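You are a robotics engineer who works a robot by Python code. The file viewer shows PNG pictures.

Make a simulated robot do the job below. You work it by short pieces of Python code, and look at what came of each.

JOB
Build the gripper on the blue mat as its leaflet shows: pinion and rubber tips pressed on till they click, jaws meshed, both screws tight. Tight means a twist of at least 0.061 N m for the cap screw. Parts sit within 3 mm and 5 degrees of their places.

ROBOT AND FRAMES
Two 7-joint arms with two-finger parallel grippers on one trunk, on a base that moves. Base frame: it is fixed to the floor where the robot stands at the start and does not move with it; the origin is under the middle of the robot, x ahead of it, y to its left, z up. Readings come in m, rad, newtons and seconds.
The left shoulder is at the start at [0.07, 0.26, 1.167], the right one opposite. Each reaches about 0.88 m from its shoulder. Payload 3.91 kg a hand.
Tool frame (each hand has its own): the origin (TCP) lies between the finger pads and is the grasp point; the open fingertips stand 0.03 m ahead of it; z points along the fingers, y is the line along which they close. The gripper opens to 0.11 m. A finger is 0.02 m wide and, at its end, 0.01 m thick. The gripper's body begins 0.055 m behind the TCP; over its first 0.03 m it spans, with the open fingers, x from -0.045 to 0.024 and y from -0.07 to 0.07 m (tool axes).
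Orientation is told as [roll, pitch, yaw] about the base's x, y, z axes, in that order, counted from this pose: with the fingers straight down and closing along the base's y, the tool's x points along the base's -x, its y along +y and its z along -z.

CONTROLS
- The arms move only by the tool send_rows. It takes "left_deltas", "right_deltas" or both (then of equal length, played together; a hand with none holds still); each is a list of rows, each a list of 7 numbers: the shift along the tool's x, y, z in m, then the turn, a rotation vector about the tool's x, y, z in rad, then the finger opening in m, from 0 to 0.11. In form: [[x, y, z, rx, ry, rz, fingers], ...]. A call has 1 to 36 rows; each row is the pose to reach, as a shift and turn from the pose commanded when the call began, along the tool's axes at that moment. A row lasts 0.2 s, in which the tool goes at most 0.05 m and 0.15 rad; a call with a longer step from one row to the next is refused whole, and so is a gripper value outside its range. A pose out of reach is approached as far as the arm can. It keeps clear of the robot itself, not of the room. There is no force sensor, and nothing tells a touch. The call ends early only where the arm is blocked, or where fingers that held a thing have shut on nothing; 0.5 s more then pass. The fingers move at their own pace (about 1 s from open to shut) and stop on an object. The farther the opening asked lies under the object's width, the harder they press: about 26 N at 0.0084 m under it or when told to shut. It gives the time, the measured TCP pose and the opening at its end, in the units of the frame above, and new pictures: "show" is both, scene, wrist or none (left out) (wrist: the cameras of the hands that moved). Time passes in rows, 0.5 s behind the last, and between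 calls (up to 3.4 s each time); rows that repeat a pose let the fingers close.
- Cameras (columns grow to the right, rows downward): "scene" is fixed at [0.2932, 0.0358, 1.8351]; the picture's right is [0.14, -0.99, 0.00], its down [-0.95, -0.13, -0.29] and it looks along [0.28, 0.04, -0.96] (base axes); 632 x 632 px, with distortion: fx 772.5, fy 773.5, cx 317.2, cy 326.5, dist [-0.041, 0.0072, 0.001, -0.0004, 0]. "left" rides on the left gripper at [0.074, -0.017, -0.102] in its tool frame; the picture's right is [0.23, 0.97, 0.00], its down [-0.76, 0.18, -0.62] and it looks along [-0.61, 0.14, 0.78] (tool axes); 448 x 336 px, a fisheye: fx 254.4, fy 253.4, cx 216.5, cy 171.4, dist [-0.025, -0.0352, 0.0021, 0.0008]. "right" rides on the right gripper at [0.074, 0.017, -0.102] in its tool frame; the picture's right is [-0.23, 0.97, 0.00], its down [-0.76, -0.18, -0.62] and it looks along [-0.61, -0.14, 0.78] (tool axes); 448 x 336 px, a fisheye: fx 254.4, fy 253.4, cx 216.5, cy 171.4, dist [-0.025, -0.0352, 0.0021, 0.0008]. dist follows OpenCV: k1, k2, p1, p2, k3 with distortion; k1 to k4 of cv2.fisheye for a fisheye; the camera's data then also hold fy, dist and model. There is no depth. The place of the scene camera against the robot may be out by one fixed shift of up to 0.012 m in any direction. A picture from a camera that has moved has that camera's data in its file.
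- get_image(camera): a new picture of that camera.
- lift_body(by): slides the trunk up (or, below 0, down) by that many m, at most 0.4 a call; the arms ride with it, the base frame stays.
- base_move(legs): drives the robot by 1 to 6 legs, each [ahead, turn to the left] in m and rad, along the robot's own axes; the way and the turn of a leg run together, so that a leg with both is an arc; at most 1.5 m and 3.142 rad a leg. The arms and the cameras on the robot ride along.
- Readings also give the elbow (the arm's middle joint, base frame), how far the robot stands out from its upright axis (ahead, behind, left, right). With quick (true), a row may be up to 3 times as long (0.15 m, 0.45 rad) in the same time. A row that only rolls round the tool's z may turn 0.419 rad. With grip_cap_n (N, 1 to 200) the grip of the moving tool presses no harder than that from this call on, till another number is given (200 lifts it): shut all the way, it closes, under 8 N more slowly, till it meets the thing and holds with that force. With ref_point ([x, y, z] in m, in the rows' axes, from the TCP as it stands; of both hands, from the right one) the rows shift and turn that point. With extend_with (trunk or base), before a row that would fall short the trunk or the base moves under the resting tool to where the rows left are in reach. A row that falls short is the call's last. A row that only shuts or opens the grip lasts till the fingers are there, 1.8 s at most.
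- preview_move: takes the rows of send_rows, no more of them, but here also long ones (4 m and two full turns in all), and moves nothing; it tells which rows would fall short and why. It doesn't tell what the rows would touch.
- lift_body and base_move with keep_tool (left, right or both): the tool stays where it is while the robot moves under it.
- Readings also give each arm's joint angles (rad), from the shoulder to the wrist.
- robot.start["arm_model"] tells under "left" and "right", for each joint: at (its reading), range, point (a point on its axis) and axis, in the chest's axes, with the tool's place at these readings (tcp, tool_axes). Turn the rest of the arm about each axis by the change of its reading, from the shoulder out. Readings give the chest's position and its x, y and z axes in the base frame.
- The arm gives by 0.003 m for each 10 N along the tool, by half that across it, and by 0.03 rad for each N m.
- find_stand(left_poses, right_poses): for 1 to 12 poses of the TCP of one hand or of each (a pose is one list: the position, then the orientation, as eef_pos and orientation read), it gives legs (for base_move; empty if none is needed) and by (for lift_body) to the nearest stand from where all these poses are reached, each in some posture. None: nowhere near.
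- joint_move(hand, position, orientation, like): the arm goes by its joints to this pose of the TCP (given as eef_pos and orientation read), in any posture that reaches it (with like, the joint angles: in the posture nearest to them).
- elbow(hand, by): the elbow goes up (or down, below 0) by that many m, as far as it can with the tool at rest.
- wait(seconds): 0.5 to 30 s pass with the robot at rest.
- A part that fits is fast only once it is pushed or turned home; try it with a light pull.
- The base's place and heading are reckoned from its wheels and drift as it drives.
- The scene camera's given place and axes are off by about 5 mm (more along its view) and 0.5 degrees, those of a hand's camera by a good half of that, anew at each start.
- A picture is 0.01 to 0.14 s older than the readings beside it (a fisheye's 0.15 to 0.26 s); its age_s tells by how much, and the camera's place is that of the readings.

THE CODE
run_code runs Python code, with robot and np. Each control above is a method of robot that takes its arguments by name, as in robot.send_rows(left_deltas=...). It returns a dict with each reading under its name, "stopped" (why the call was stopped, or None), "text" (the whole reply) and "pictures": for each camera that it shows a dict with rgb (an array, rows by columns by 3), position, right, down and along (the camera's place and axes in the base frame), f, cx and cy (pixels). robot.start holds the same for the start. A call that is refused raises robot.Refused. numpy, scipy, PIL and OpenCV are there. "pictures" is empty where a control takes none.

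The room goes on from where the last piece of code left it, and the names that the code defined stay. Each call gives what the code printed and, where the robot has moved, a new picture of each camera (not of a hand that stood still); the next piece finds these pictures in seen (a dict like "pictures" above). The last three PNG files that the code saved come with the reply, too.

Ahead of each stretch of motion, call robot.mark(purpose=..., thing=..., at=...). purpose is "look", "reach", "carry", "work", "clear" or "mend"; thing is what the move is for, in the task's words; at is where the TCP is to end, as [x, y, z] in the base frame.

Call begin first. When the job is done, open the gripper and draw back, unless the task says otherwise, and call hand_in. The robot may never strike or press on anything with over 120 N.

Request:
begin()

```text
The code runs in /workdir/runs/start0.
t: 0.0
left_eef_pos: [0.5043, 0.3823, 1.0483]
left_orientation: [0.001, 0.0, -0.002]
left_finger_gap: 0.1101
left_joint angles: [-0.682, 2.492, 0.55, 1.838, -1.023, 0.545, 2.557]
left_elbow: [0.2895, 0.4734, 1.3906]
right_eef_pos: [0.4139, -0.4563, 1.0226]
right_orientation: [0.0, -0.002, 0.0]
right_finger_gap: 0.1098
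right_joint angles: [-0.469, 2.225, 0.374, 2.08, -1.112, 0.403, 2.452]
right_elbow: [0.2038, -0.5526, 1.364]
trunk travel left (down, up): [-0.677, 0.263]
robot x, y, heading: [0.0031, -0.0034, 0.003]
stands out: [0.558, 0.284, 0.559, 0.638]
chest position: [0.0006, 0.0001, 1.1673]
chest axes: [[1.0, 0.0, -0.0001], [0.0, 1.0, 0.0], [0.0001, 0.0, 1.0]]
at 0 s; pictures: scene, right, left
```

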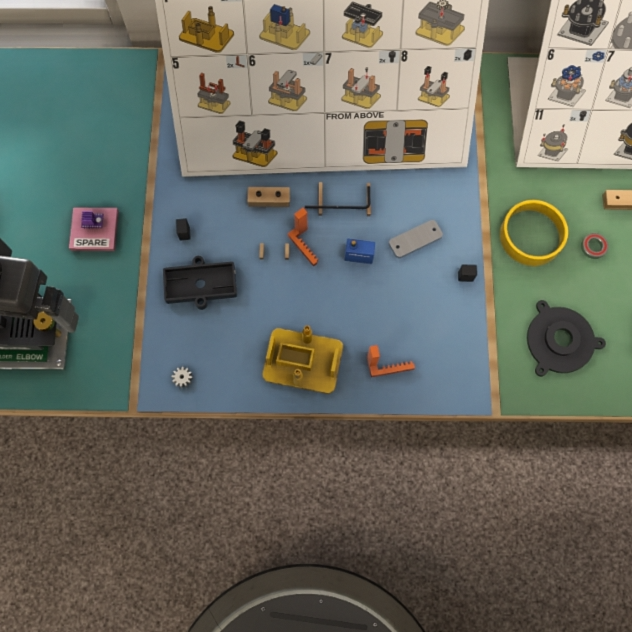

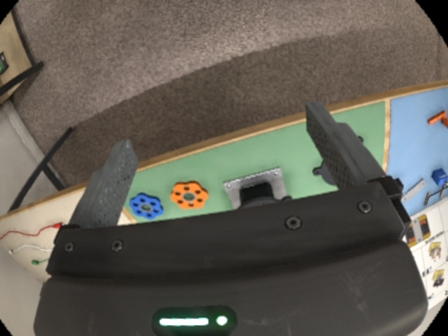

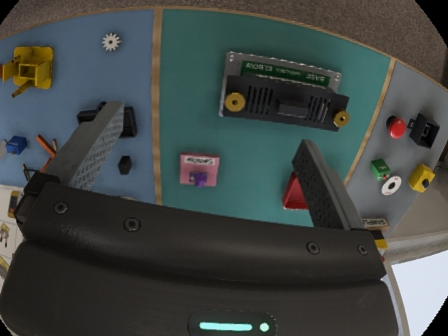

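```python
import cv2, os, time
from PIL import Image
print(os.getcwd())
s=robot.start
print(s.keys())
for k,v in s.items():
    if k not in('pictures',): print(k, v)
for c,p in s['pictures'].items():
    print(c,{k:(v if k!='rgb' else v.shape) for k,v in p.items()})
def crop(p,x0,y0,x1,y1,sc,fn):
    im=p['rgb'] if isinstance(p,dict) else p
    o=cv2.resize(np.ascontiguousarray(im[y0:y1,x0:x1]),None,fx=sc,fy=sc,interpolation=cv2.INTER_CUBIC)
    Image.fromarray(o).save(fn)
crop(s['pictures']['scene'],150,0,500,190,4,'a.png')
crop(s['pictures']['scene'],150,170,500,410,4,'b.png')
```

```text
/workdir/runs/start0
dict_keys(['stopped', 'text', 't', 'left_eef_pos', 'left_orientation', 'left_finger_gap', 'left_joint angles', 'left_elbow', 'right_eef_pos', 'right_orientation', 'right_finger_gap', 'right_joint angles', 'right_elbow', 'trunk travel left (down, up)', 'robot x, y, heading', 'stands out', 'chest position', 'chest axes', 'pictures', 'arm_model'])
stopped None
text t: 0.0
left_eef_pos: [0.5043, 0.3823, 1.0483]
left_orientation: [0.001, 0.0, -0.002]
left_finger_gap: 0.1101
left_joint angles: [-0.682, 2.492, 0.55, 1.838, -1.023, 0.545, 2.557]
left_elbow: [0.2895, 0.4734, 1.3906]
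right_eef_pos: [0.4139, -0.4563, 1.0226]
right_orientation: [0.0, -0.002, 0.0]
right_finger_gap: 0.1098
right_joint angles: [-0.469, 2.225, 0.374, 2.08, -1.112, 0.403, 2.452]
right_elbow: [0.2038, -0.5526, 1.364]
trunk travel left (down, up): [-0.677, 0.263]
robot x, y, heading: [0.0031, -0.0034, 0.003]
stands out: [0.558, 0.284, 0.559, 0.638]
chest position: [0.0006, 0.0001, 1.1673]
chest axes: [[1.0, 0.0, -0.0001], [0.0, 1.0, 0.0], [0.0001, 0.0, 1.0]]
t 0.0
left_eef_pos [0.5043, 0.3823, 1.0483]
left_orientation [0.001, 0.0, -0.002]
left_finger_gap 0.1101
left_joint angles [-0.682, 2.492, 0.55, 1.838, -1.023, 0.545, 2.557]
left_elbow [0.2895, 0.4734, 1.3906]
right_eef_pos [0.4139, -0.4563, 1.0226]
right_orientation [0.0, -0.002, 0.0]
right_finger_gap 0.1098
right_joint angles [-0.469, 2.225, 0.374, 2.08, -1.112, 0.403, 2.452]
right_elbow [0.2038, -0.5526, 1.364]
trunk travel left (down, up) [-0.677, 0.263]
robot x, y, heading [0.0031, -0.0034, 0.003]
stands out [0.558, 0.284, 0.559, 0.638]
chest position [0.0006, 0.0001, 1.1673]
chest axes [[1.0, 0.0, -0.0001], [0.0, 1.0, 0.0], [0.0001, 0.0, 1.0]]
arm_model {'left': {'at': [-0.68295, 2.49268, 0.55013, 1.83853, -1.02206, 0.54524, 2.55638], 'range': [[-1.15192, 2.96706], [-0.40143, 2.56563], [-2.56563, 2.56563], [0.03491, 2.51327], [-1.46608, 1.46608], [-2.00713, 2.00713], [-3.00197, 3.00197]], 'point': [[0.0698, 0.1878, 0.0001], [0.0698, 0.2602, 0.0001], [0.1269, 0.3288, 0.0702], [0.2867, 0.476, 0.2249], [0.4706, 0.3603, 0.1375], [0.5041, 0.3825, 0.0712], [0.5041, 0.3825, 0.0162]], 'axis': [[0.0, -1.0, 0.0], [0.7759, 0.0, -0.6309], [-0.5027, -0.6043, -0.6181], [0.0806, 0.6792, -0.7295], [-0.7124, -0.4726, -0.5187], [-0.5528, 0.8333, -0.0001], [-0.0001, 0.0001, 1.0]], 'slides': [False, False, False, False, False, False, False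], 'tcp': [0.5041, 0.3825, -0.1188], 'tool_axes': [[-1.0, -0.0004, -0.0001], [-0.0004, 1.0, -0.0001], [0.0001, -0.0001, -1.0]]}, 'right': {'at': [-0.47019, 2.22442, 0.3728, 2.08008, -1.11108, 0.40265, 2.45184], 'range': [[-1.15192, 2.96706], [-0.40143, 2.56563], [-2.56563, 2.56563], [0.03491, 2.51327], [-1.46608, 1.46608], [-2.00713, 2.00713], [-3.00197, 3.00197]], 'point': [[0.0698, -0.1877, 0.0001], [0.0698, -0.2601, 0.0001], [0.1011, -0.3502, 0.0616], [0.2039, -0.5536, 0.2002], [0.3895, -0.4371, 0.1178], [0.413, -0.4564, 0.0465], [0.4131, -0.4565, -0.0085]], 'axis': [[0.0, -1.0, 0.0], [-0.8915, 0.0, 0.4529], [0.2754, -0.7938, 0.5422], [0.0101, 0.5664, 0.8241], [0.7091, -0.5851, 0.3934], [0.6363, 0.7714, 0.0004], [0.0015, -0.0008, -1.0]], 'slides': [False, False, False, False, False, False, False], 'tcp': [0.4133, -0.4566, -0.1435], 'tool_axes': [[-1.0, -0.0001, -0.0015], [-0.0001, 1.0, -0.0008], [0.0015, -0.0008, -1.0]]}}
scene {'position': array([0.2932, 0.0358, 1.8351]), 'right': array([ 0.138 , -0.9904,  0.    ]), 'down': array([-0.9492, -0.1323, -0.2855]), 'along': array([ 0.2828,  0.0394, -0.9584]), 'f': 772.5, 'cx': 317.2, 'cy': 326.5, 'fy': 773.5, 'dist': array([-0.041 ,  0.0072,  0.001 , -0.0004,  0.    ]), 'model': 'radial', 'age_s': 0.087, 'rgb': (632, 632, 3)}
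right {'position': array([ 0.3396, -0.4393,  1.1253]), 'right': array([ 2.274e-01,  9.739e-01, -4.000e-04]), 'down': array([ 0.7605, -0.1772,  0.6247]), 'along': array([ 0.6083, -0.1423, -0.7809]), 'f': 254.4, 'cx': 216.5, 'cy': 171.4, 'fy': 253.4, 'dist': array([-0.025 , -0.0352,  0.0021,  0.0008]), 'model': 'fisheye', 'age_s': 0.168, 'rgb': (336, 448, 3)}
left {'position': array([0.4308, 0.3662, 1.1518]), 'right': array([-2.289e-01,  9.735e-01,  1.000e-04]), 'down': array([0.7617, 0.1791, 0.6226]), 'along': array([ 0.6061,  0.1426, -0.7826]), 'f': 254.4, 'cx': 216.5, 'cy': 171.4, 'fy': 253.4, 'dist': array([-0.025 , -0.0352,  0.0021,  0.0008]), 'model': 'fisheye', 'age_s': 0.179, 'rgb': (336, 448, 3)}
at 0 s; pictures: a.png, b.png
```

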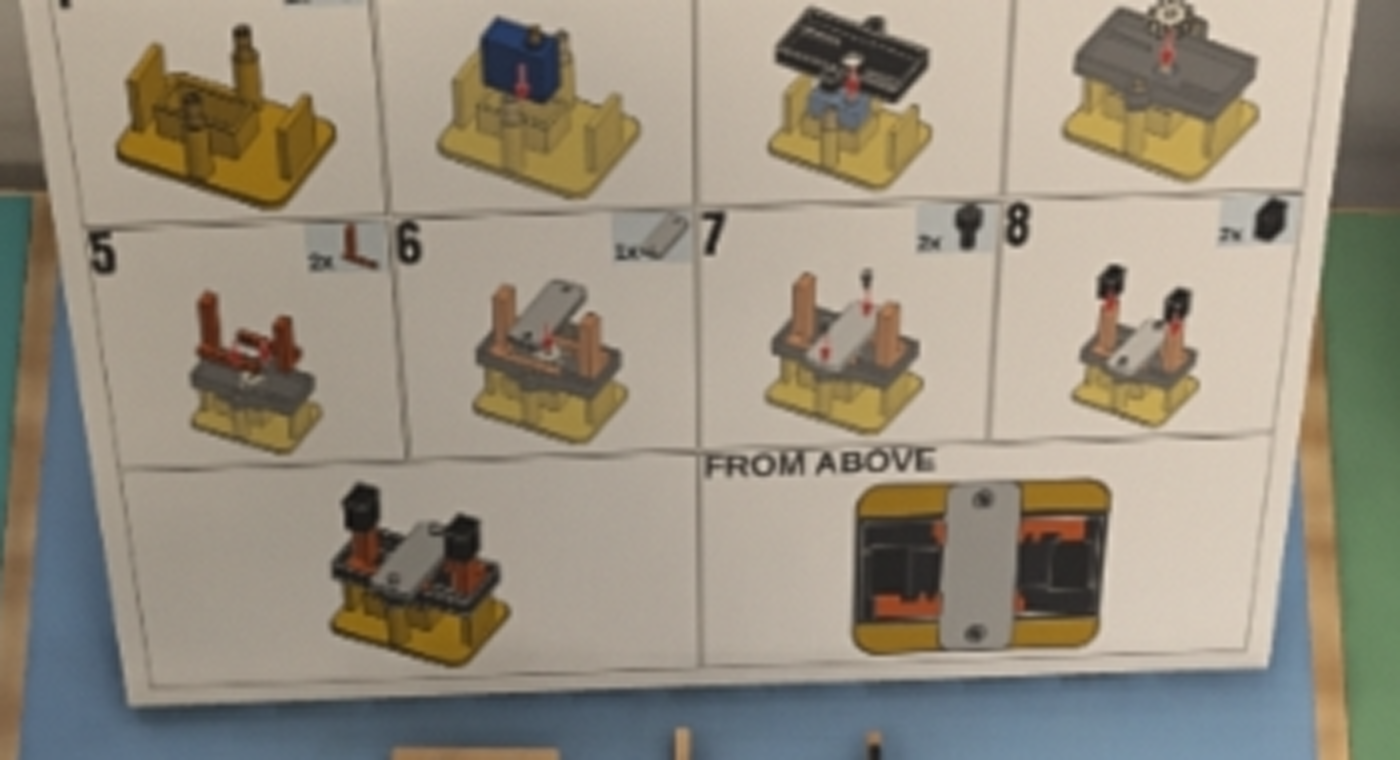

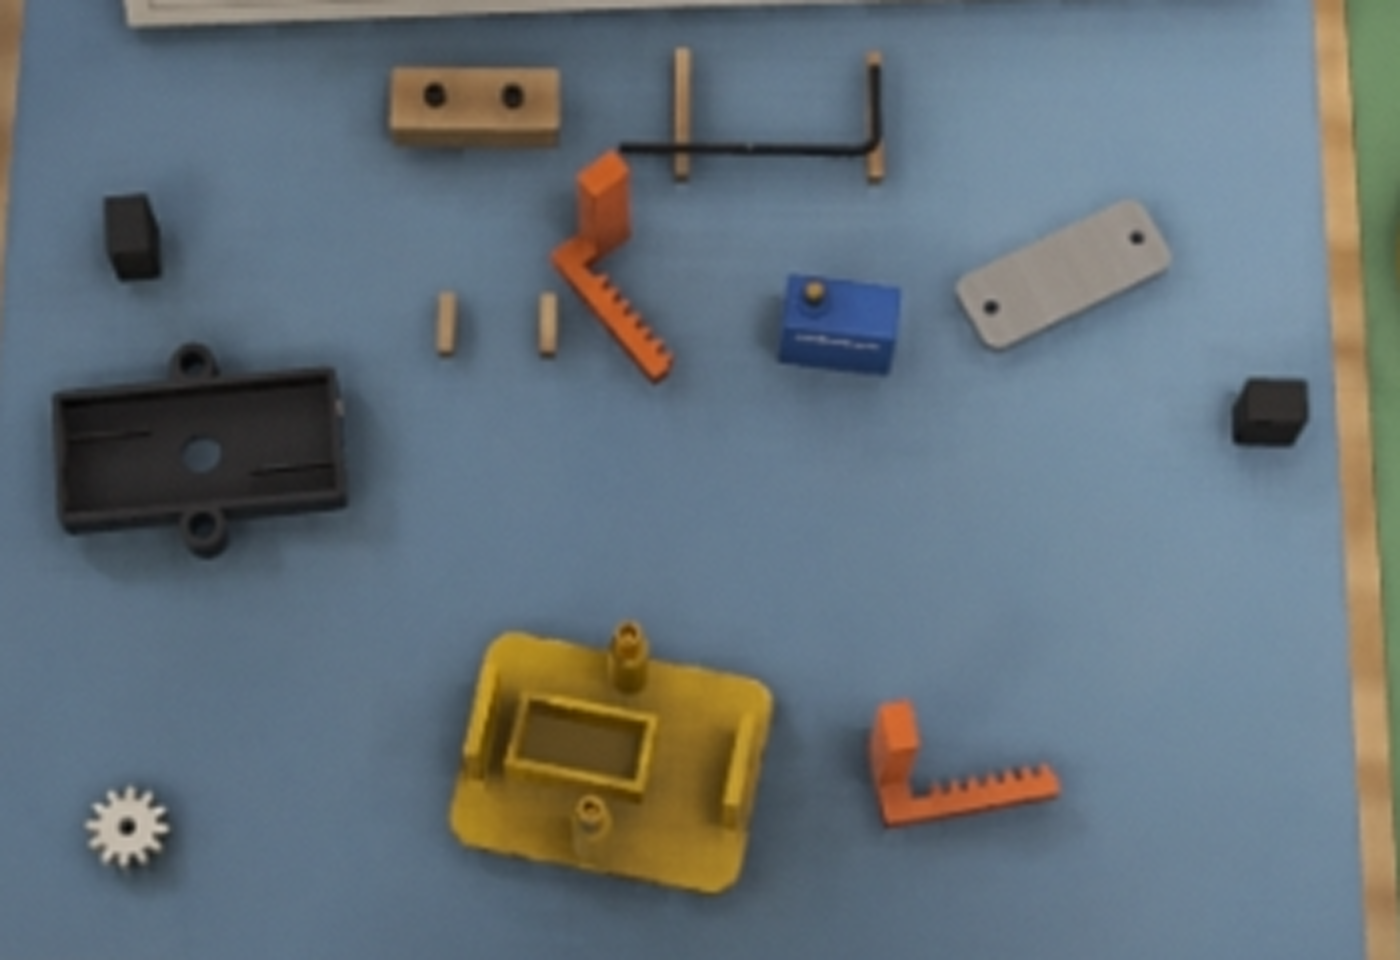

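```python
from scipy.spatial.transform import Rotation as Rot
from scipy.optimize import least_squares
np.set_printoptions(precision=4,suppress=True,linewidth=160)
def shot(cam,n=6):
    ims=[]
    for i in range(n):
        r=robot.get_image(camera=cam); p=r['pictures'][cam]; ims.append(p['rgb'].astype(np.float32))
    p=dict(p); p['f32']=np.mean(ims,0); p['rgb']=np.clip(p['f32']+.5,0,255).astype(np.uint8)
    p['read']={k:v for k,v in r.items() if k not in('pictures','text')}
    return p
S0=shot('scene',8); L0=shot('left',8); R0=shot('right',4)
print(S0['read'])
print({k:v for k,v in L0.items() if k not in('rgb','f32','read')})
crop(S0,150,0,330,120,7,'a.png');crop(S0,320,0,500,120,7,'b.png');crop(S0,215,108,440,178,6,'c.png')
```

```text
{'stopped': None, 'taken': ''}
{'position': array([0.4308, 0.3662, 1.1518]), 'right': array([-0.2289,  0.9735,  0.0001]), 'down': array([0.7617, 0.1791, 0.6226]), 'along': array([ 0.6061,  0.1426, -0.7826]), 'f': 254.4, 'cx': 216.5, 'cy': 171.4, 'fy': 253.4, 'dist': array([-0.025 , -0.0352,  0.0021,  0.0008]), 'model': 'fisheye', 'age_s': 0.179}
at 0 s; pictures: a.png, b.png, c.png
```

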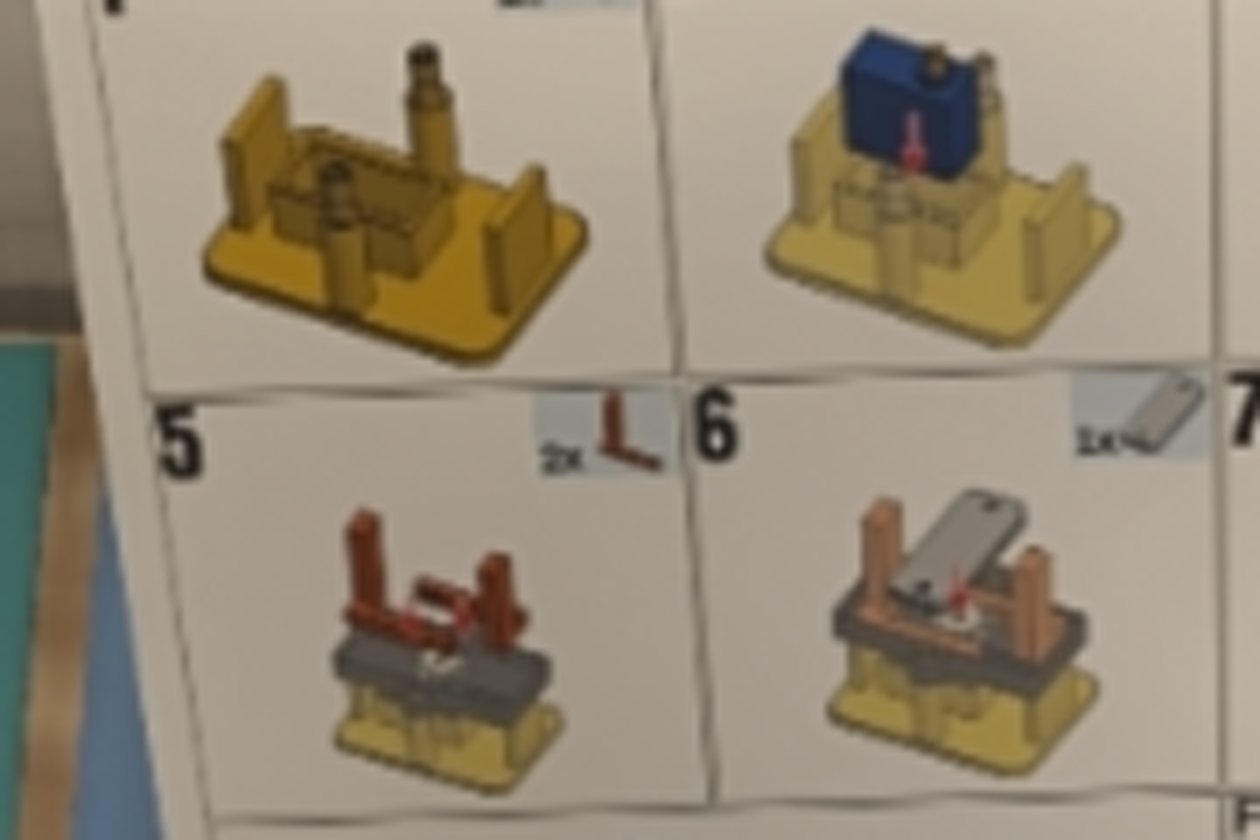

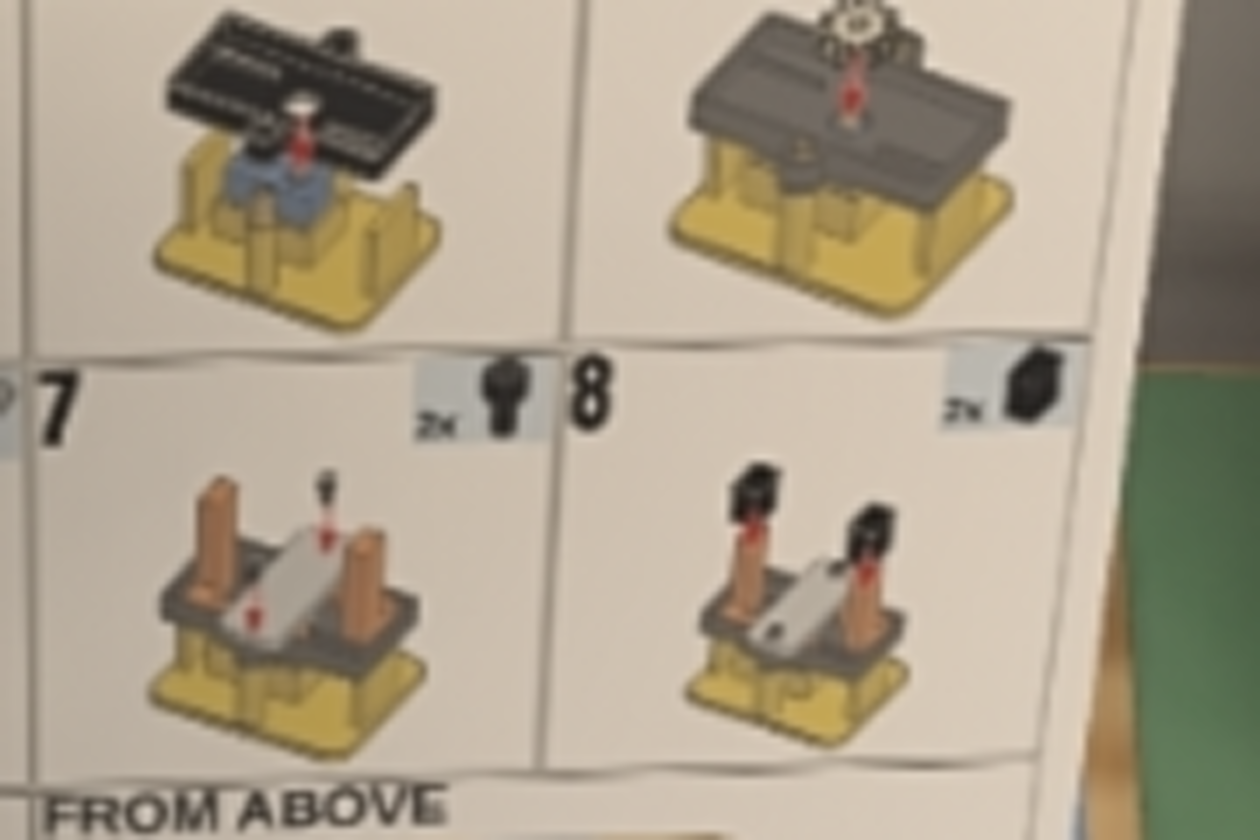

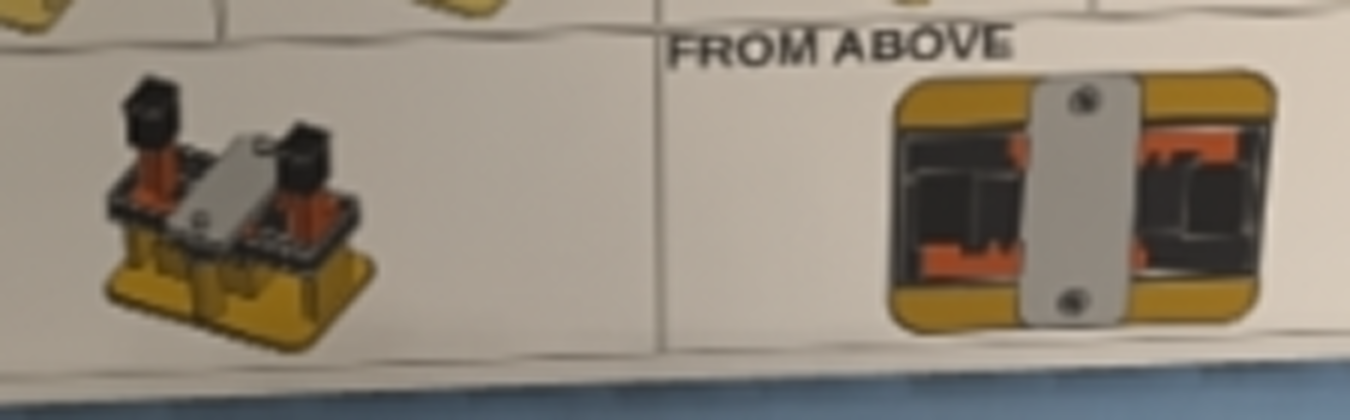

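```python
def camR(p):
    M=np.array([p['right'],p['down'],p['along']],float).T
    u,_,vt=np.linalg.svd(M); return u@vt
def Kmat(p): return np.array([[p['f'],0,p['cx']],[0,p['fy'],p['cy']],[0,0,1.]])
def ray(p,uv):
    uv=np.array(uv,float).reshape(-1,1,2)
    if p['model']=='fisheye': n=cv2.fisheye.undistortPoints(uv,Kmat(p),np.array(p['dist'],float))
    else: n=cv2.undistortPoints(uv,Kmat(p),np.array(p['dist'],float))
    n=n.reshape(-1,2); d=np.c_[n,np.ones(len(n))]@camR(p).T
    return d/np.linalg.norm(d,axis=1)[:,None]
def proj(p,X):
    X=np.array(X,float).reshape(-1,3); Xc=(X-np.array(p['position']))@camR(p)
    k=p['dist']
    if p['model']=='fisheye':
        r=np.hypot(Xc[:,0],Xc[:,1])+1e-12; th=np.arctan2(r,Xc[:,2])
        td=th*(1+k[0]*th**2+k[1]*th**4+k[2]*th**6+k[3]*th**8)
        x=Xc[:,0]/r*td; y=Xc[:,1]/r*td
    else:
        a=Xc[:,0]/Xc[:,2]; b=Xc[:,1]/Xc[:,2]; r2=a*a+b*b; g=1+k[0]*r2+k[1]*r2**2+k[4]*r2**3
        x=a*g+2*k[2]*a*b+k[3]*(r2+2*a*a); y=b*g+k[2]*(r2+2*b*b)+2*k[3]*a*b
    return np.c_[p['f']*x+p['cx'],p['fy']*y+p['cy']]
def onz(p,uv,z):
    d=ray(p,uv); o=np.array(p['position']); t=(z-o[2])/d[:,2]
    X=o+d*t[:,None]; return X[0] if len(X)==1 else X
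def tri(obs):
    A=np.zeros((3,3));b=np.zeros(3)
    for p,uv in obs:
        d=ray(p,uv)[0]; P=np.eye(3)-np.outer(d,d); A+=P; b+=P@np.array(p['position'])
    X=np.linalg.solve(A,b)
    return X,[np.round(proj(p,X)[0]-np.array(uv),2) for p,uv in obs]
def zoom(p,x0,y0,x1,y1,sc,fn,gamma=1.0,gain=1.0,step=10,pts=None,lines=None):
    im=p['f32'] if 'f32' in p else p['rgb'].astype(np.float32)
    x0=max(0,int(x0));y0=max(0,int(y0));x1=min(im.shape[1],int(x1));y1=min(im.shape[0],int(y1))
    o=cv2.resize(np.ascontiguousarray(im[y0:y1,x0:x1]),None,fx=sc,fy=sc,interpolation=cv2.INTER_CUBIC)
    o=(np.clip(o*gain/255,0,1)**gamma*255).astype(np.uint8).copy()
    T=lambda u,v:((u-x0+.5)*sc-.5,(v-y0+.5)*sc-.5)
    for u in range((x0//step+1)*step,x1,step):
        a=int(round(T(u,0)[0])); cv2.line(o,(a,0),(a,8),(255,255,0),1); cv2.putText(o,str(u),(a-12,20),0,.4,(255,255,0),1)
    for v in range((y0//step+1)*step,y1,step):
        a=int(round(T(0,v)[1])); cv2.line(o,(0,a),(8,a),(255,255,0),1); cv2.putText(o,str(v),(10,a+4),0,.4,(255,255,0),1)
    if pts is not None:
        for u,v in np.array(pts).reshape(-1,2):
            a,b=T(u,v); cv2.drawMarker(o,(int(round(a)),int(round(b))),(255,0,255),cv2.MARKER_CROSS,9,1)
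    if lines is not None:
        for L in lines:
            col=(0,255,0)
            if isinstance(L,tuple): L,col=L
            q=np.array([T(u,v) for u,v in proj(p,L)]); cv2.polylines(o,[np.round(q*16).astype(np.int32)],False,col,1,cv2.LINE_AA,4)
    Image.fromarray(o).save(fn)
    return lambda a,b:((a+.5)/sc-.5+x0,(b+.5)/sc-.5+y0)
zoom(L0,0,0,150,200,6,'a.png',gamma=.7)
zoom(S0,250,315,425,405,8,'b.png',gamma=.8)
zoom(S0,155,205,255,400,6,'c.png',gamma=.6)
```

```text
at 0 s; pictures: a.png, b.png, c.png
```

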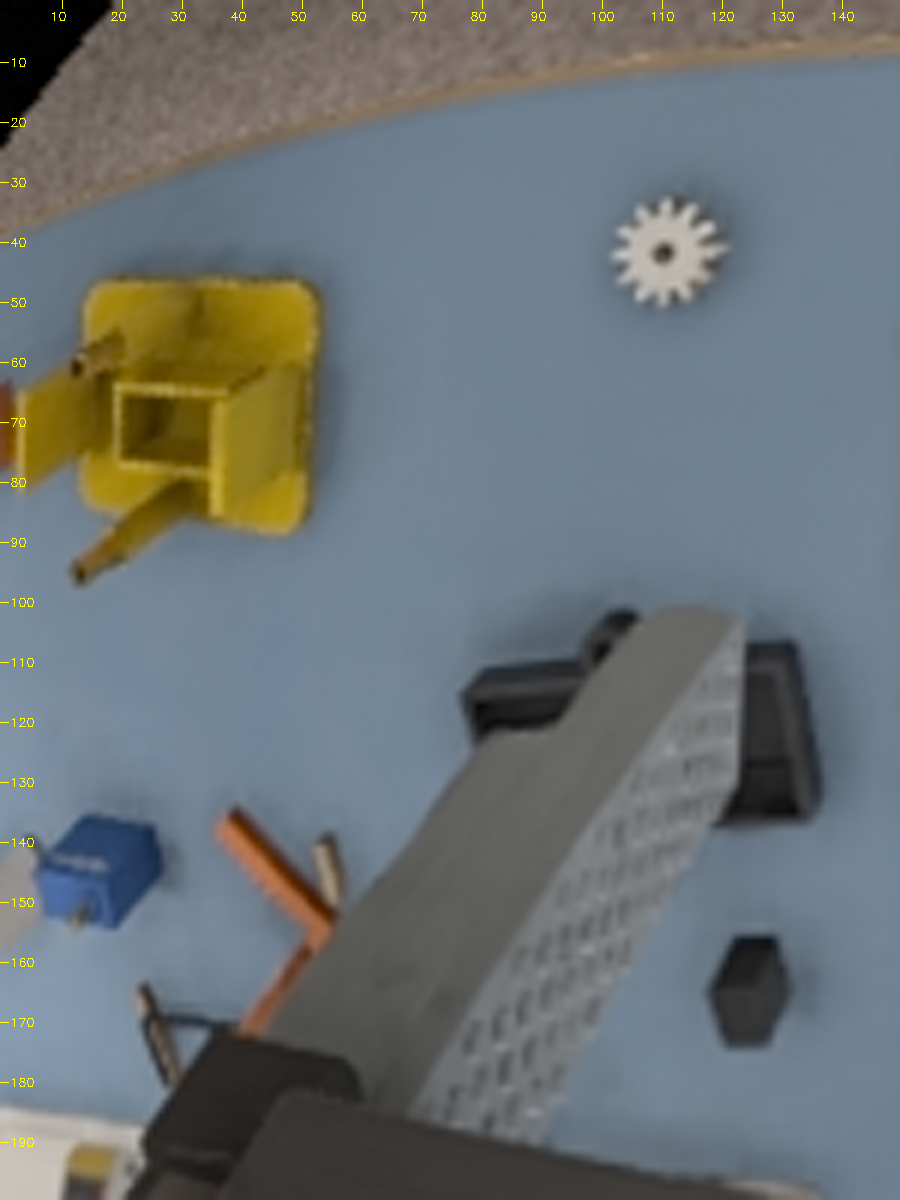

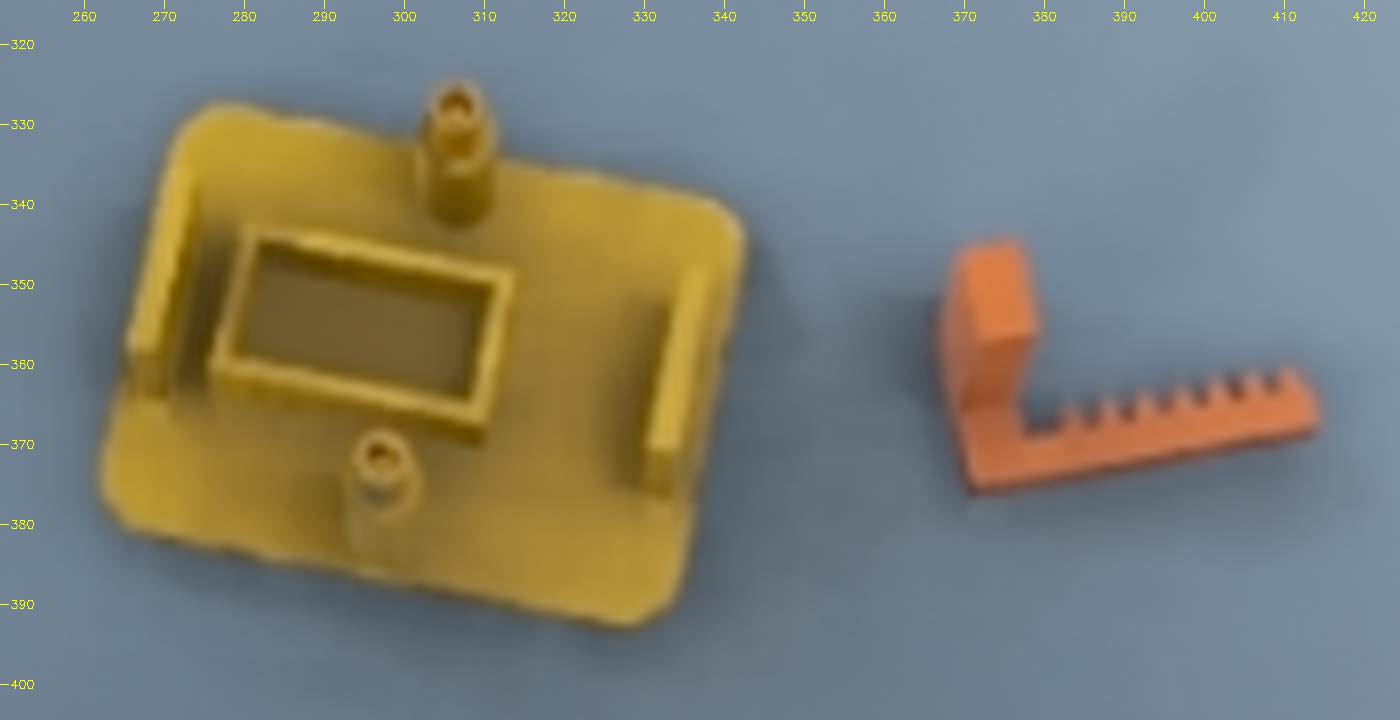

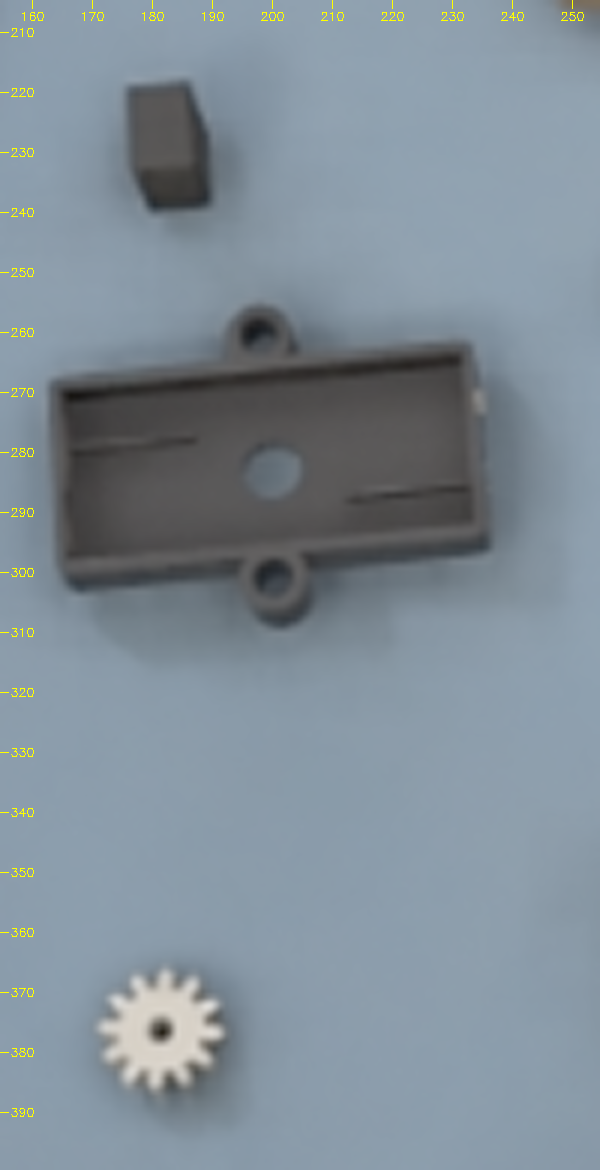

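```python
for n,a,b in [('pin',(181.5,376.3),(110.3,41.8)),('postfar',(306.5,327.8),(12.8,95.0)),('postnear',(297,371.3),(12.6,60.8)),('shaft',(353.3,242.3),(12.5,153)),('pk',(276.3,360.3),(37.3,64.5))]:
    print(n,tri([(S0,a),(L0,b)]))
zoom(S0,240,175,390,275,9,'a.png',gamma=.8)
zoom(S0,335,205,490,290,9,'b.png',gamma=.7)
zoom(R0,370,80,448,300,5,'c.png',gamma=.9)
```

```text
pin (array([0.4958, 0.2445, 0.8415]), [array([ 0.18, -1.37]), array([ 0.23, -1.33])])
postfar (array([0.5718, 0.0886, 0.8769]), [array([0.02, 0.37]), array([0.01, 0.31])])
postnear (array([0.5144, 0.0925, 0.8771]), [array([ 0.04, -0.68]), array([ 0.05, -0.57])])
shaft (array([0.7026, 0.0426, 0.8617]), [array([0.53, 2.01]), array([0.34, 1.43])])
pk (array([0.5319, 0.1234, 0.8474]), [array([ 0.02, -0.46]), array([ 0.03, -0.39])])
at 0 s; pictures: a.png, b.png, c.png
```

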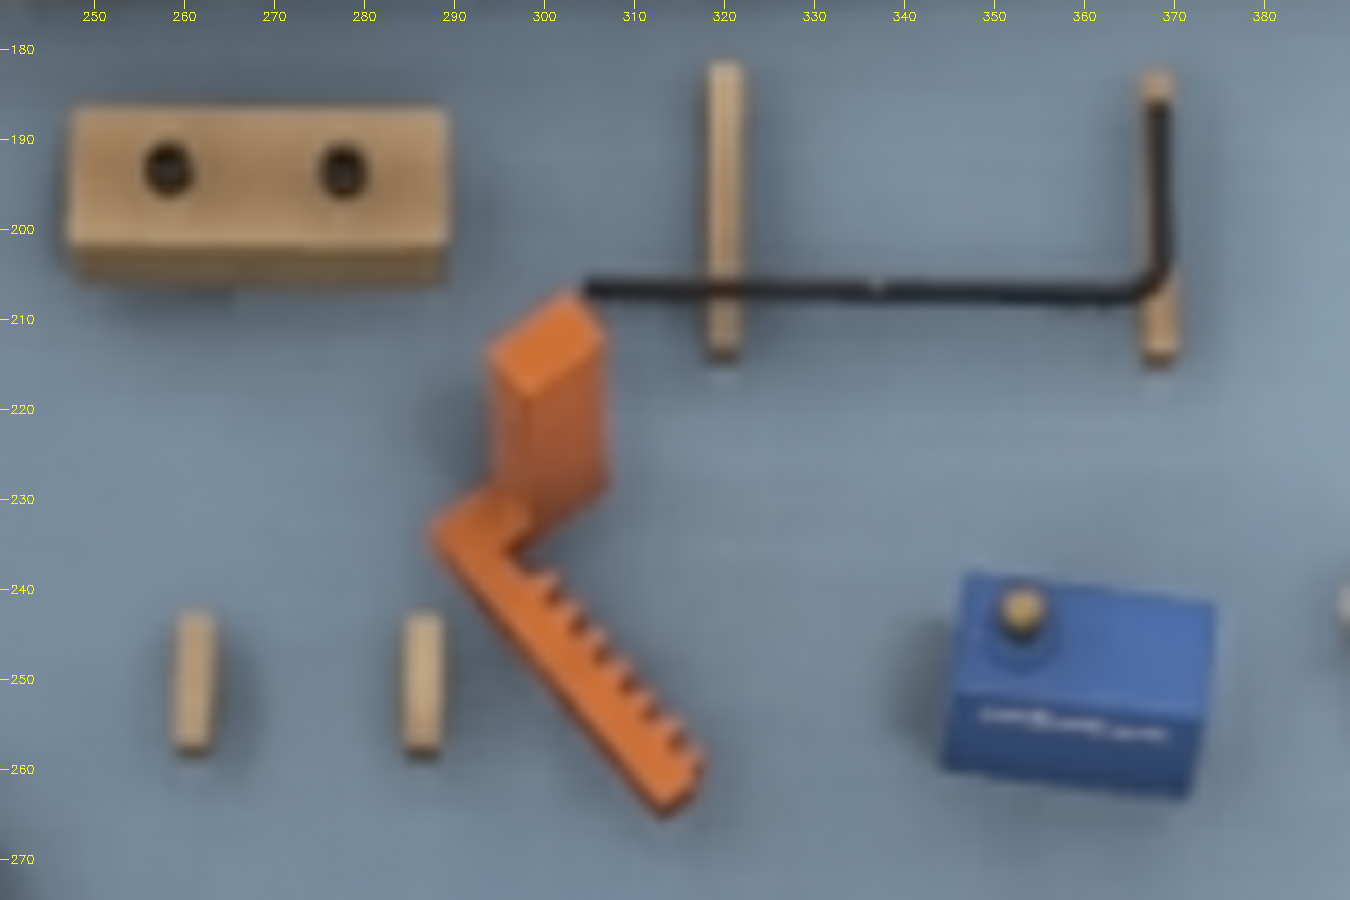

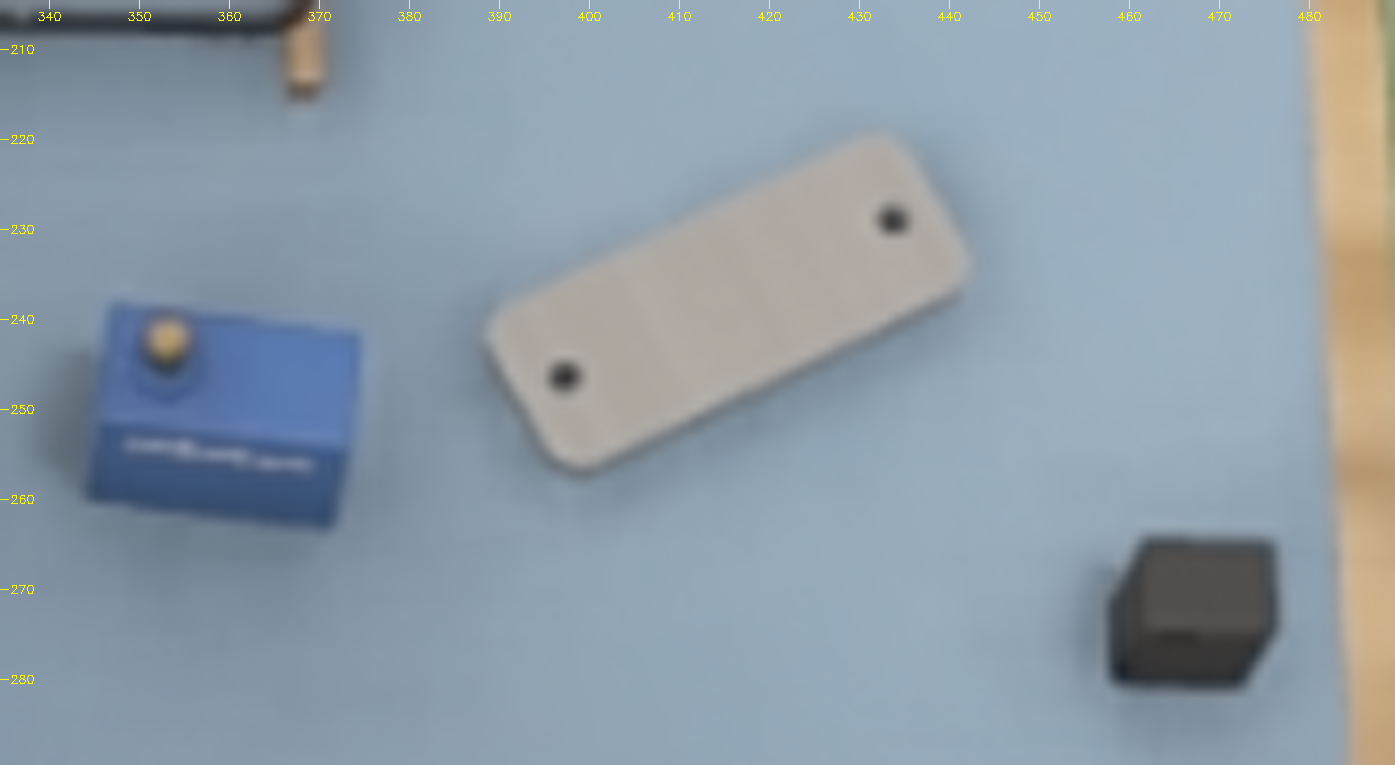

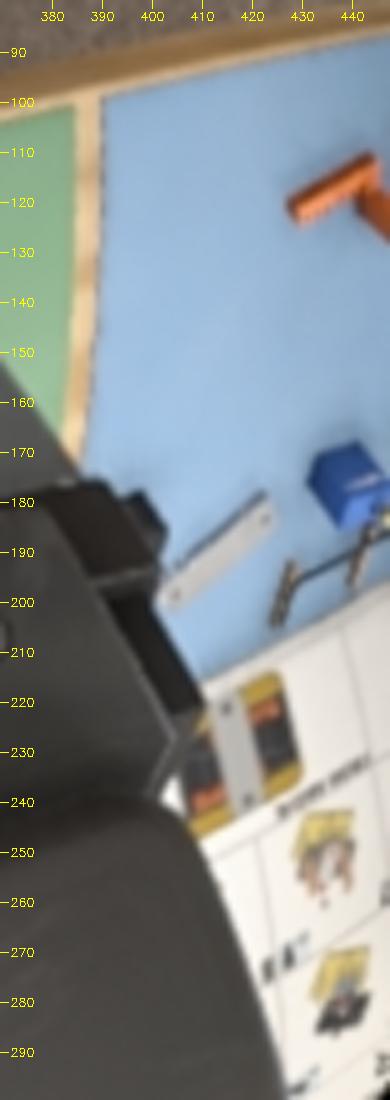

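```python
ZT=0.828
for n,uv,h in [('leafL',(182,177),0),('leafR',(467,166),0),('servo bl',(344.3,260),0),('servo br',(371.5,263),0),('tray c',(200,283),0.002),('ear f',(198,260),.012),('ear n',(200,301),.012),('cov h1',(397.3,246.3),.003),('cov h2',(433.7,229),.003),('scr1',(258.3,193.3),.018),('scr2',(277.7,193.6),.018),('stick1',(261,250),.005),('stick2',(286.5,250),.005),('tipL',(181.5,225.5),.022),('tipR',(469,269.5),.022),('jawA',(300.3,212.8),.048),('jawB',(374,350.5),.048),('keytip',(304.5,206.5),.008),('keybend',(368.5,207.3),.008),('keyshort',(368.2,185.8),.008),('edge',(140,414),0),('edge2',(490,418),0)]:
    print(n,onz(S0,uv,ZT+h))
R0m=np.diag([-1.,1,-1])
def Rof(o): return Rot.from_euler('xyz',o).as_matrix()@R0m
def Ryaw(y,roll=0,pitch=0): return Rof([roll,pitch,y])
def rpy(R): return Rot.from_matrix(R@R0m).as_euler('xyz')
cmd={h:dict(p=np.array(s[h+'_eef_pos'],float),R=Ryaw(0),g=0.11) for h in('left','right')}
last=dict(s); LOG=[]
def plan(h,wps,v=0.04,w=0.13,ease=True,start=None):
    """wps: list of (p,R,g) (None keeps). One smooth pass through them; returns list of (p,R,g)."""
    c=start or cmd[h]; P=[c['p']];Rs=[c['R']];G=[c['g']]
    for p,R,g in wps:
        P.append(P[-1] if p is None else np.array(p,float)); Rs.append(Rs[-1] if R is None else R); G.append(G[-1] if g is None else g)
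    rv=[Rot.from_matrix(Rs[i].T@Rs[i+1]).as_rotvec() for i in range(len(wps))]
    L=np.array([max(np.linalg.norm(P[i+1]-P[i])/v,np.linalg.norm(rv[i])/w,1e-3) for i in range(len(wps))]); C=np.r_[0,np.cumsum(L)]
    n=max(1,int(np.ceil(C[-1]-1e-6)))
    while True:
        sp=np.array([min(1,(i+1)/3,(n-i)/3) for i in range(n)]) if ease else np.ones(n)
        if sp.sum()>=C[-1]-1e-9: break
        n+=1
    out=[]
    for t in np.cumsum(sp)/sp.sum()*C[-1]:
        i=min(np.searchsorted(C,t-1e-9)-1,len(L)-1); i=max(i,0); a=min(1,(t-C[i])/L[i])
        out.append((P[i]+a*(P[i+1]-P[i]),Rs[i]@Rot.from_rotvec(a*rv[i]).as_matrix(),G[i]+a*(G[i+1]-G[i])))
    return out
def torows(h,poses):
    c=cmd[h]
    return [[float(x) for x in np.r_[c['R'].T@(p-c['p']),Rot.from_matrix(c['R'].T@R).as_rotvec(),np.clip(g,0,.11)]] for p,R,g in poses]
def report(h,r):
    c=cmd[h]; e=np.array(r[h+'_eef_pos'])-c['p']; er=Rot.from_matrix(Rof(r[h+'_orientation'])@c['R'].T).as_rotvec()
    print(h,'t',r['t'],'pos',r[h+'_eef_pos'],'ori',r[h+'_orientation'],'gap',r[h+'_finger_gap'],'| err mm',np.round(e*1e3,2),'mrad',np.round(er*1e3,1),'| stopped:',r['stopped'])
    print('   q',r[h+'_joint angles'],'chest z',r['chest position'][2])
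def run(poses,**kw):
    """poses: dict hand->list of poses"""
    global last
    n=max(len(v) for v in poses.values())
    poses={h:v+[v[-1]]*(n-len(v)) for h,v in poses.items()}
    r=robot.send_rows(**{h+'_deltas':torows(h,v) for h,v in poses.items()},**kw)
    for h,v in poses.items():
        cmd[h]=dict(p=v[-1][0].copy(),R=v[-1][1].copy(),g=v[-1][2]); report(h,r)
    if r['stopped']: print(r['text'])
    last=r; LOG.append(({h:dict(cmd[h]) for h in cmd},{k:v for k,v in r.items() if k!='pictures'}))
    return r
def go(h,wps,v=0.04,w=0.13,ease=True,**kw): return run({h:plan(h,wps,v,w,ease)},**kw)
def prev(h,wps,**k):
    ps=plan(h,wps,**k)
    if len(ps)>36: ps=ps[::-int(np.ceil(len(ps)/36))][::-1]
    r=robot.preview_move(**{h+'_deltas':torows(h,ps)}); print(len(ps),r['text'])
V={}
def view(name,cam,n=5):
    p=shot(cam,n); p['cam']=cam; p['name']=name
    if cam!='scene':
        p['cmd']=dict(cmd[cam]); p['tp']=np.array(last[cam+'_eef_pos']); p['tR']=Rof(last[cam+'_orientation']); p['gap']=last[cam+'_finger_gap']; p['q']=last[cam+'_joint angles']
    V[name]=p; return p
for nm,p,cam in(('S0',S0,'scene'),('L0',L0,'left'),('R0',R0,'right')):
    p['cam']=cam;p['name']=nm;V[nm]=p
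    if cam!='scene':
        p['cmd']=dict(cmd[cam]); p['tp']=np.array(s[cam+'_eef_pos']); p['tR']=Rof(s[cam+'_orientation']); p['gap']=s[cam+'_finger_gap']
        print(cam,p['tR'].T@(p['position']-p['tp']),'\n',p['tR'].T@camR(p))
D=np.deg2rad
prev('left',[([.70,.03,.95],Ryaw(D(-90)),.05),([.70,.03,.875],None,None),([.70,.03,.95],None,None),([.62,.06,.96],Ryaw(D(-180)),None),([.543,.105,.95],Ryaw(D(-274)),None),([.543,.105,.88],None,None)])
zoom(L0,0,0,448,336,3,'a.png',gamma=.7,step=20)
```

```text
leafL [0.7869 0.3022 0.828 ]
leafR [ 0.8617 -0.1052  0.828 ]
servo bl [0.6915 0.0531 0.828 ]
servo br [0.6923 0.0149 0.828 ]
tray c [0.6295 0.2462 0.83  ]
ear f [0.6589 0.253  0.84  ]
ear n [0.6006 0.2394 0.84  ]
cov h1 [ 0.721  -0.0179  0.831 ]
cov h2 [ 0.7543 -0.0661  0.831 ]
scr1 [0.7676 0.1858 0.846 ]
scr2 [0.7709 0.1586 0.846 ]
stick1 [0.6883 0.17   0.833 ]
stick2 [0.6932 0.1348 0.833 ]
tipL [0.7026 0.2829 0.85  ]
tipR [ 0.6927 -0.1175  0.85  ]
jawA [0.7322 0.1201 0.876 ]
jawB [ 0.5545 -0.0014  0.876 ]
keytip [0.761  0.1191 0.836 ]
keybend [0.7724 0.0292 0.836 ]
keyshort [0.8057 0.0336 0.836 ]
edge [0.4391 0.2921 0.828 ]
edge2 [ 0.4974 -0.1656  0.828 ]
left [ 0.0735 -0.0161 -0.1035] 
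 [[ 0.2309 -0.7614 -0.6058]
 [ 0.973   0.1812  0.143 ]
 [ 0.0009 -0.6224  0.7827]]
right [ 0.0741  0.017  -0.1028] 
 [[-0.2273 -0.7617 -0.6067]
 [ 0.9738 -0.1773 -0.1423]
 [ 0.0009 -0.6232  0.7821]]
23 left hand would fall short: row 3, 4, 5, 6, 7, 8, 9, 10, 11, 12, 13, 14, 15, 16, 17, 18, 19, 20, 21, 22, 23 (row 3: joint 1, 2, 5 at its end (1 is at the shoulder); short by 0.021 m and 0.07 rad; another posture of the arm reaches the last pose; with extend_with the robot looks for a place from which the rows are in reach)
at 0 s; pictures: scene, a.png
```

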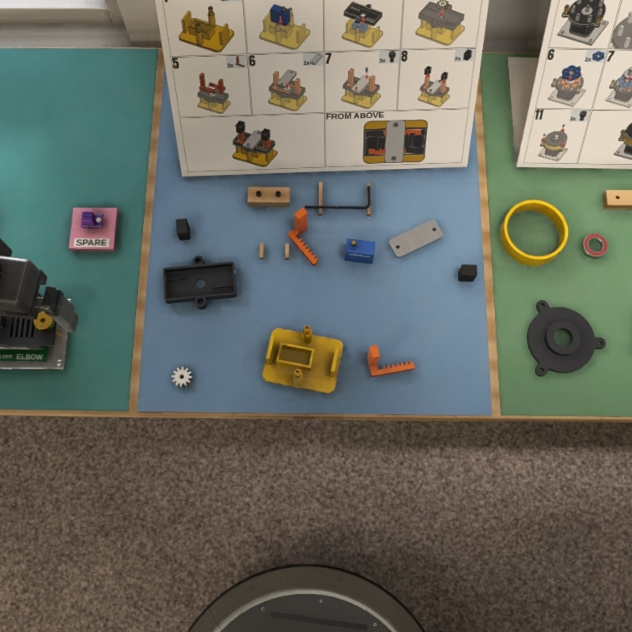

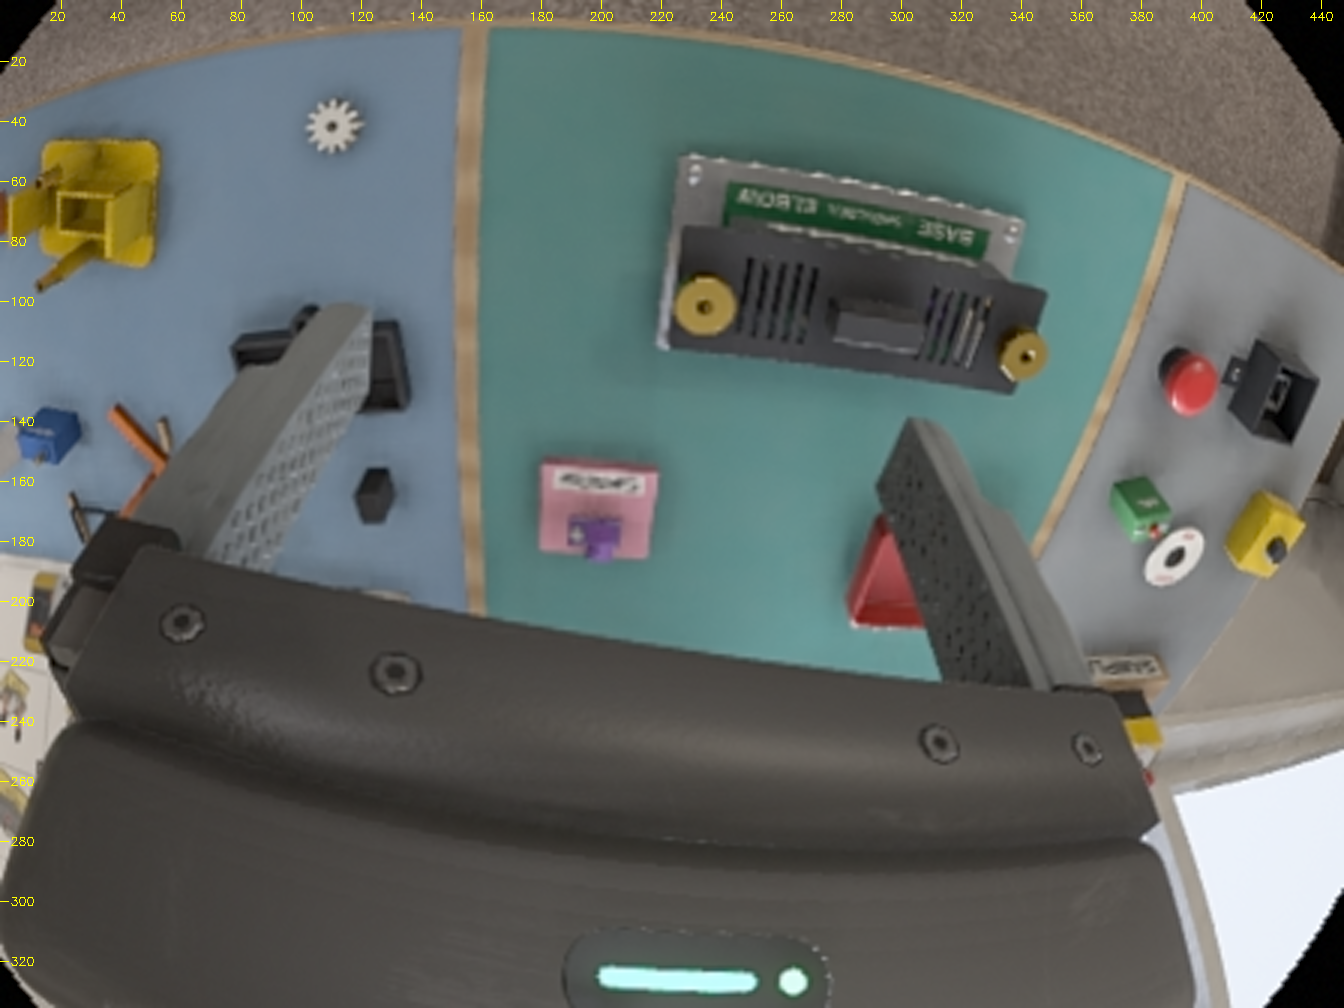

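```python
AM=s['arm_model']
def fk(h,q,pts=False):
    m=AM[h]; R=np.eye(3); t=np.zeros(3); PP=[]
    for a,p,q0,qi in zip(m['axis'],m['point'],m['at'],q):
        a=np.array(a)/np.linalg.norm(a); p=np.array(p); PP.append(R@p+t)
        Ri=Rot.from_rotvec(a*(qi-q0)).as_matrix(); t=R@(p-Ri@p)+t; R=R@Ri
    out=(R@np.array(m['tcp'])+t, R@np.array(m['tool_axes']).T)
    return out+(PP,) if pts else out
from scipy.optimize import minimize
def ikmargin(h,p,R,cz,q0=None,cx=0,cy=0):
    rg=np.array(AM[h]['range']); p=np.array(p)-[cx,cy,cz]
    def eq(x):
        a,b=fk(h,np.r_[x[:6],0]); return np.r_[(a-p)*5,(R.T@b[:,2])[:2]]
    x0=np.r_[(q0 if q0 is not None else AM[h]['at'])[:6],0]
    r=minimize(lambda x:-x[6],x0,jac=lambda x:np.r_[np.zeros(6),-1],constraints=[dict(type='eq',fun=eq),dict(type='ineq',fun=lambda x:np.r_[x[:6]-rg[:6,0]-x[6],rg[:6,1]-x[:6]-x[6]])],method='SLSQP',options=dict(maxiter=60))
    return (r.x[6] if np.abs(eq(r.x)).max()<1e-3 else np.nan),r.x[:6]
T={'left':[[.70,.03,.87],[.543,.09,.89],[.543,.09,1.02],[.77,.17,.87],[.496,.245,.86],[.70,.28,.87]],'right':[[.70,.03,.87],[.543,.09,.89],[.543,.09,1.02],[.77,.06,.86],[.69,-.12,.87],[.555,0,.89]]}
for cz in(1.167,1.25,1.32,1.38,1.42):
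    for h in T: print(cz,h,np.round([ikmargin(h,p,Ryaw(0),cz)[0] for p in T[h]],2))
print(robot.find_stand(left_poses=[p+[0,0,-1.57] for p in T['left']],right_poses=[p+[0,0,1.57] for p in T['right']])['text'])
```

```text
1.167 left [-0.87 -0.38 -0.39   nan -0.09 -0.45]
1.167 right [  nan -0.9  -0.92   nan -0.72 -0.63]
1.25 left [  nan -0.42 -0.38   nan -0.2  -0.49]
1.25 right [  nan -0.94 -0.9    nan -0.76 -0.65]
1.32 left [  nan -0.49 -0.39   nan -0.31 -0.58]
1.32 right [  nan -1.02 -0.91   nan -0.76 -0.69]
1.38 left [  nan -0.56 -0.42   nan -0.43   nan]
1.38 right [  nan -1.11 -0.94   nan   nan -0.76]
1.42 left [  nan -0.62 -0.46   nan -0.51   nan]
1.42 right [  nan -1.12 -0.97   nan   nan -0.85]
legs: [[0.225, 0.0], [0.0, 0.262]]
by: 0.0
at 0 s; pictures: scene
```

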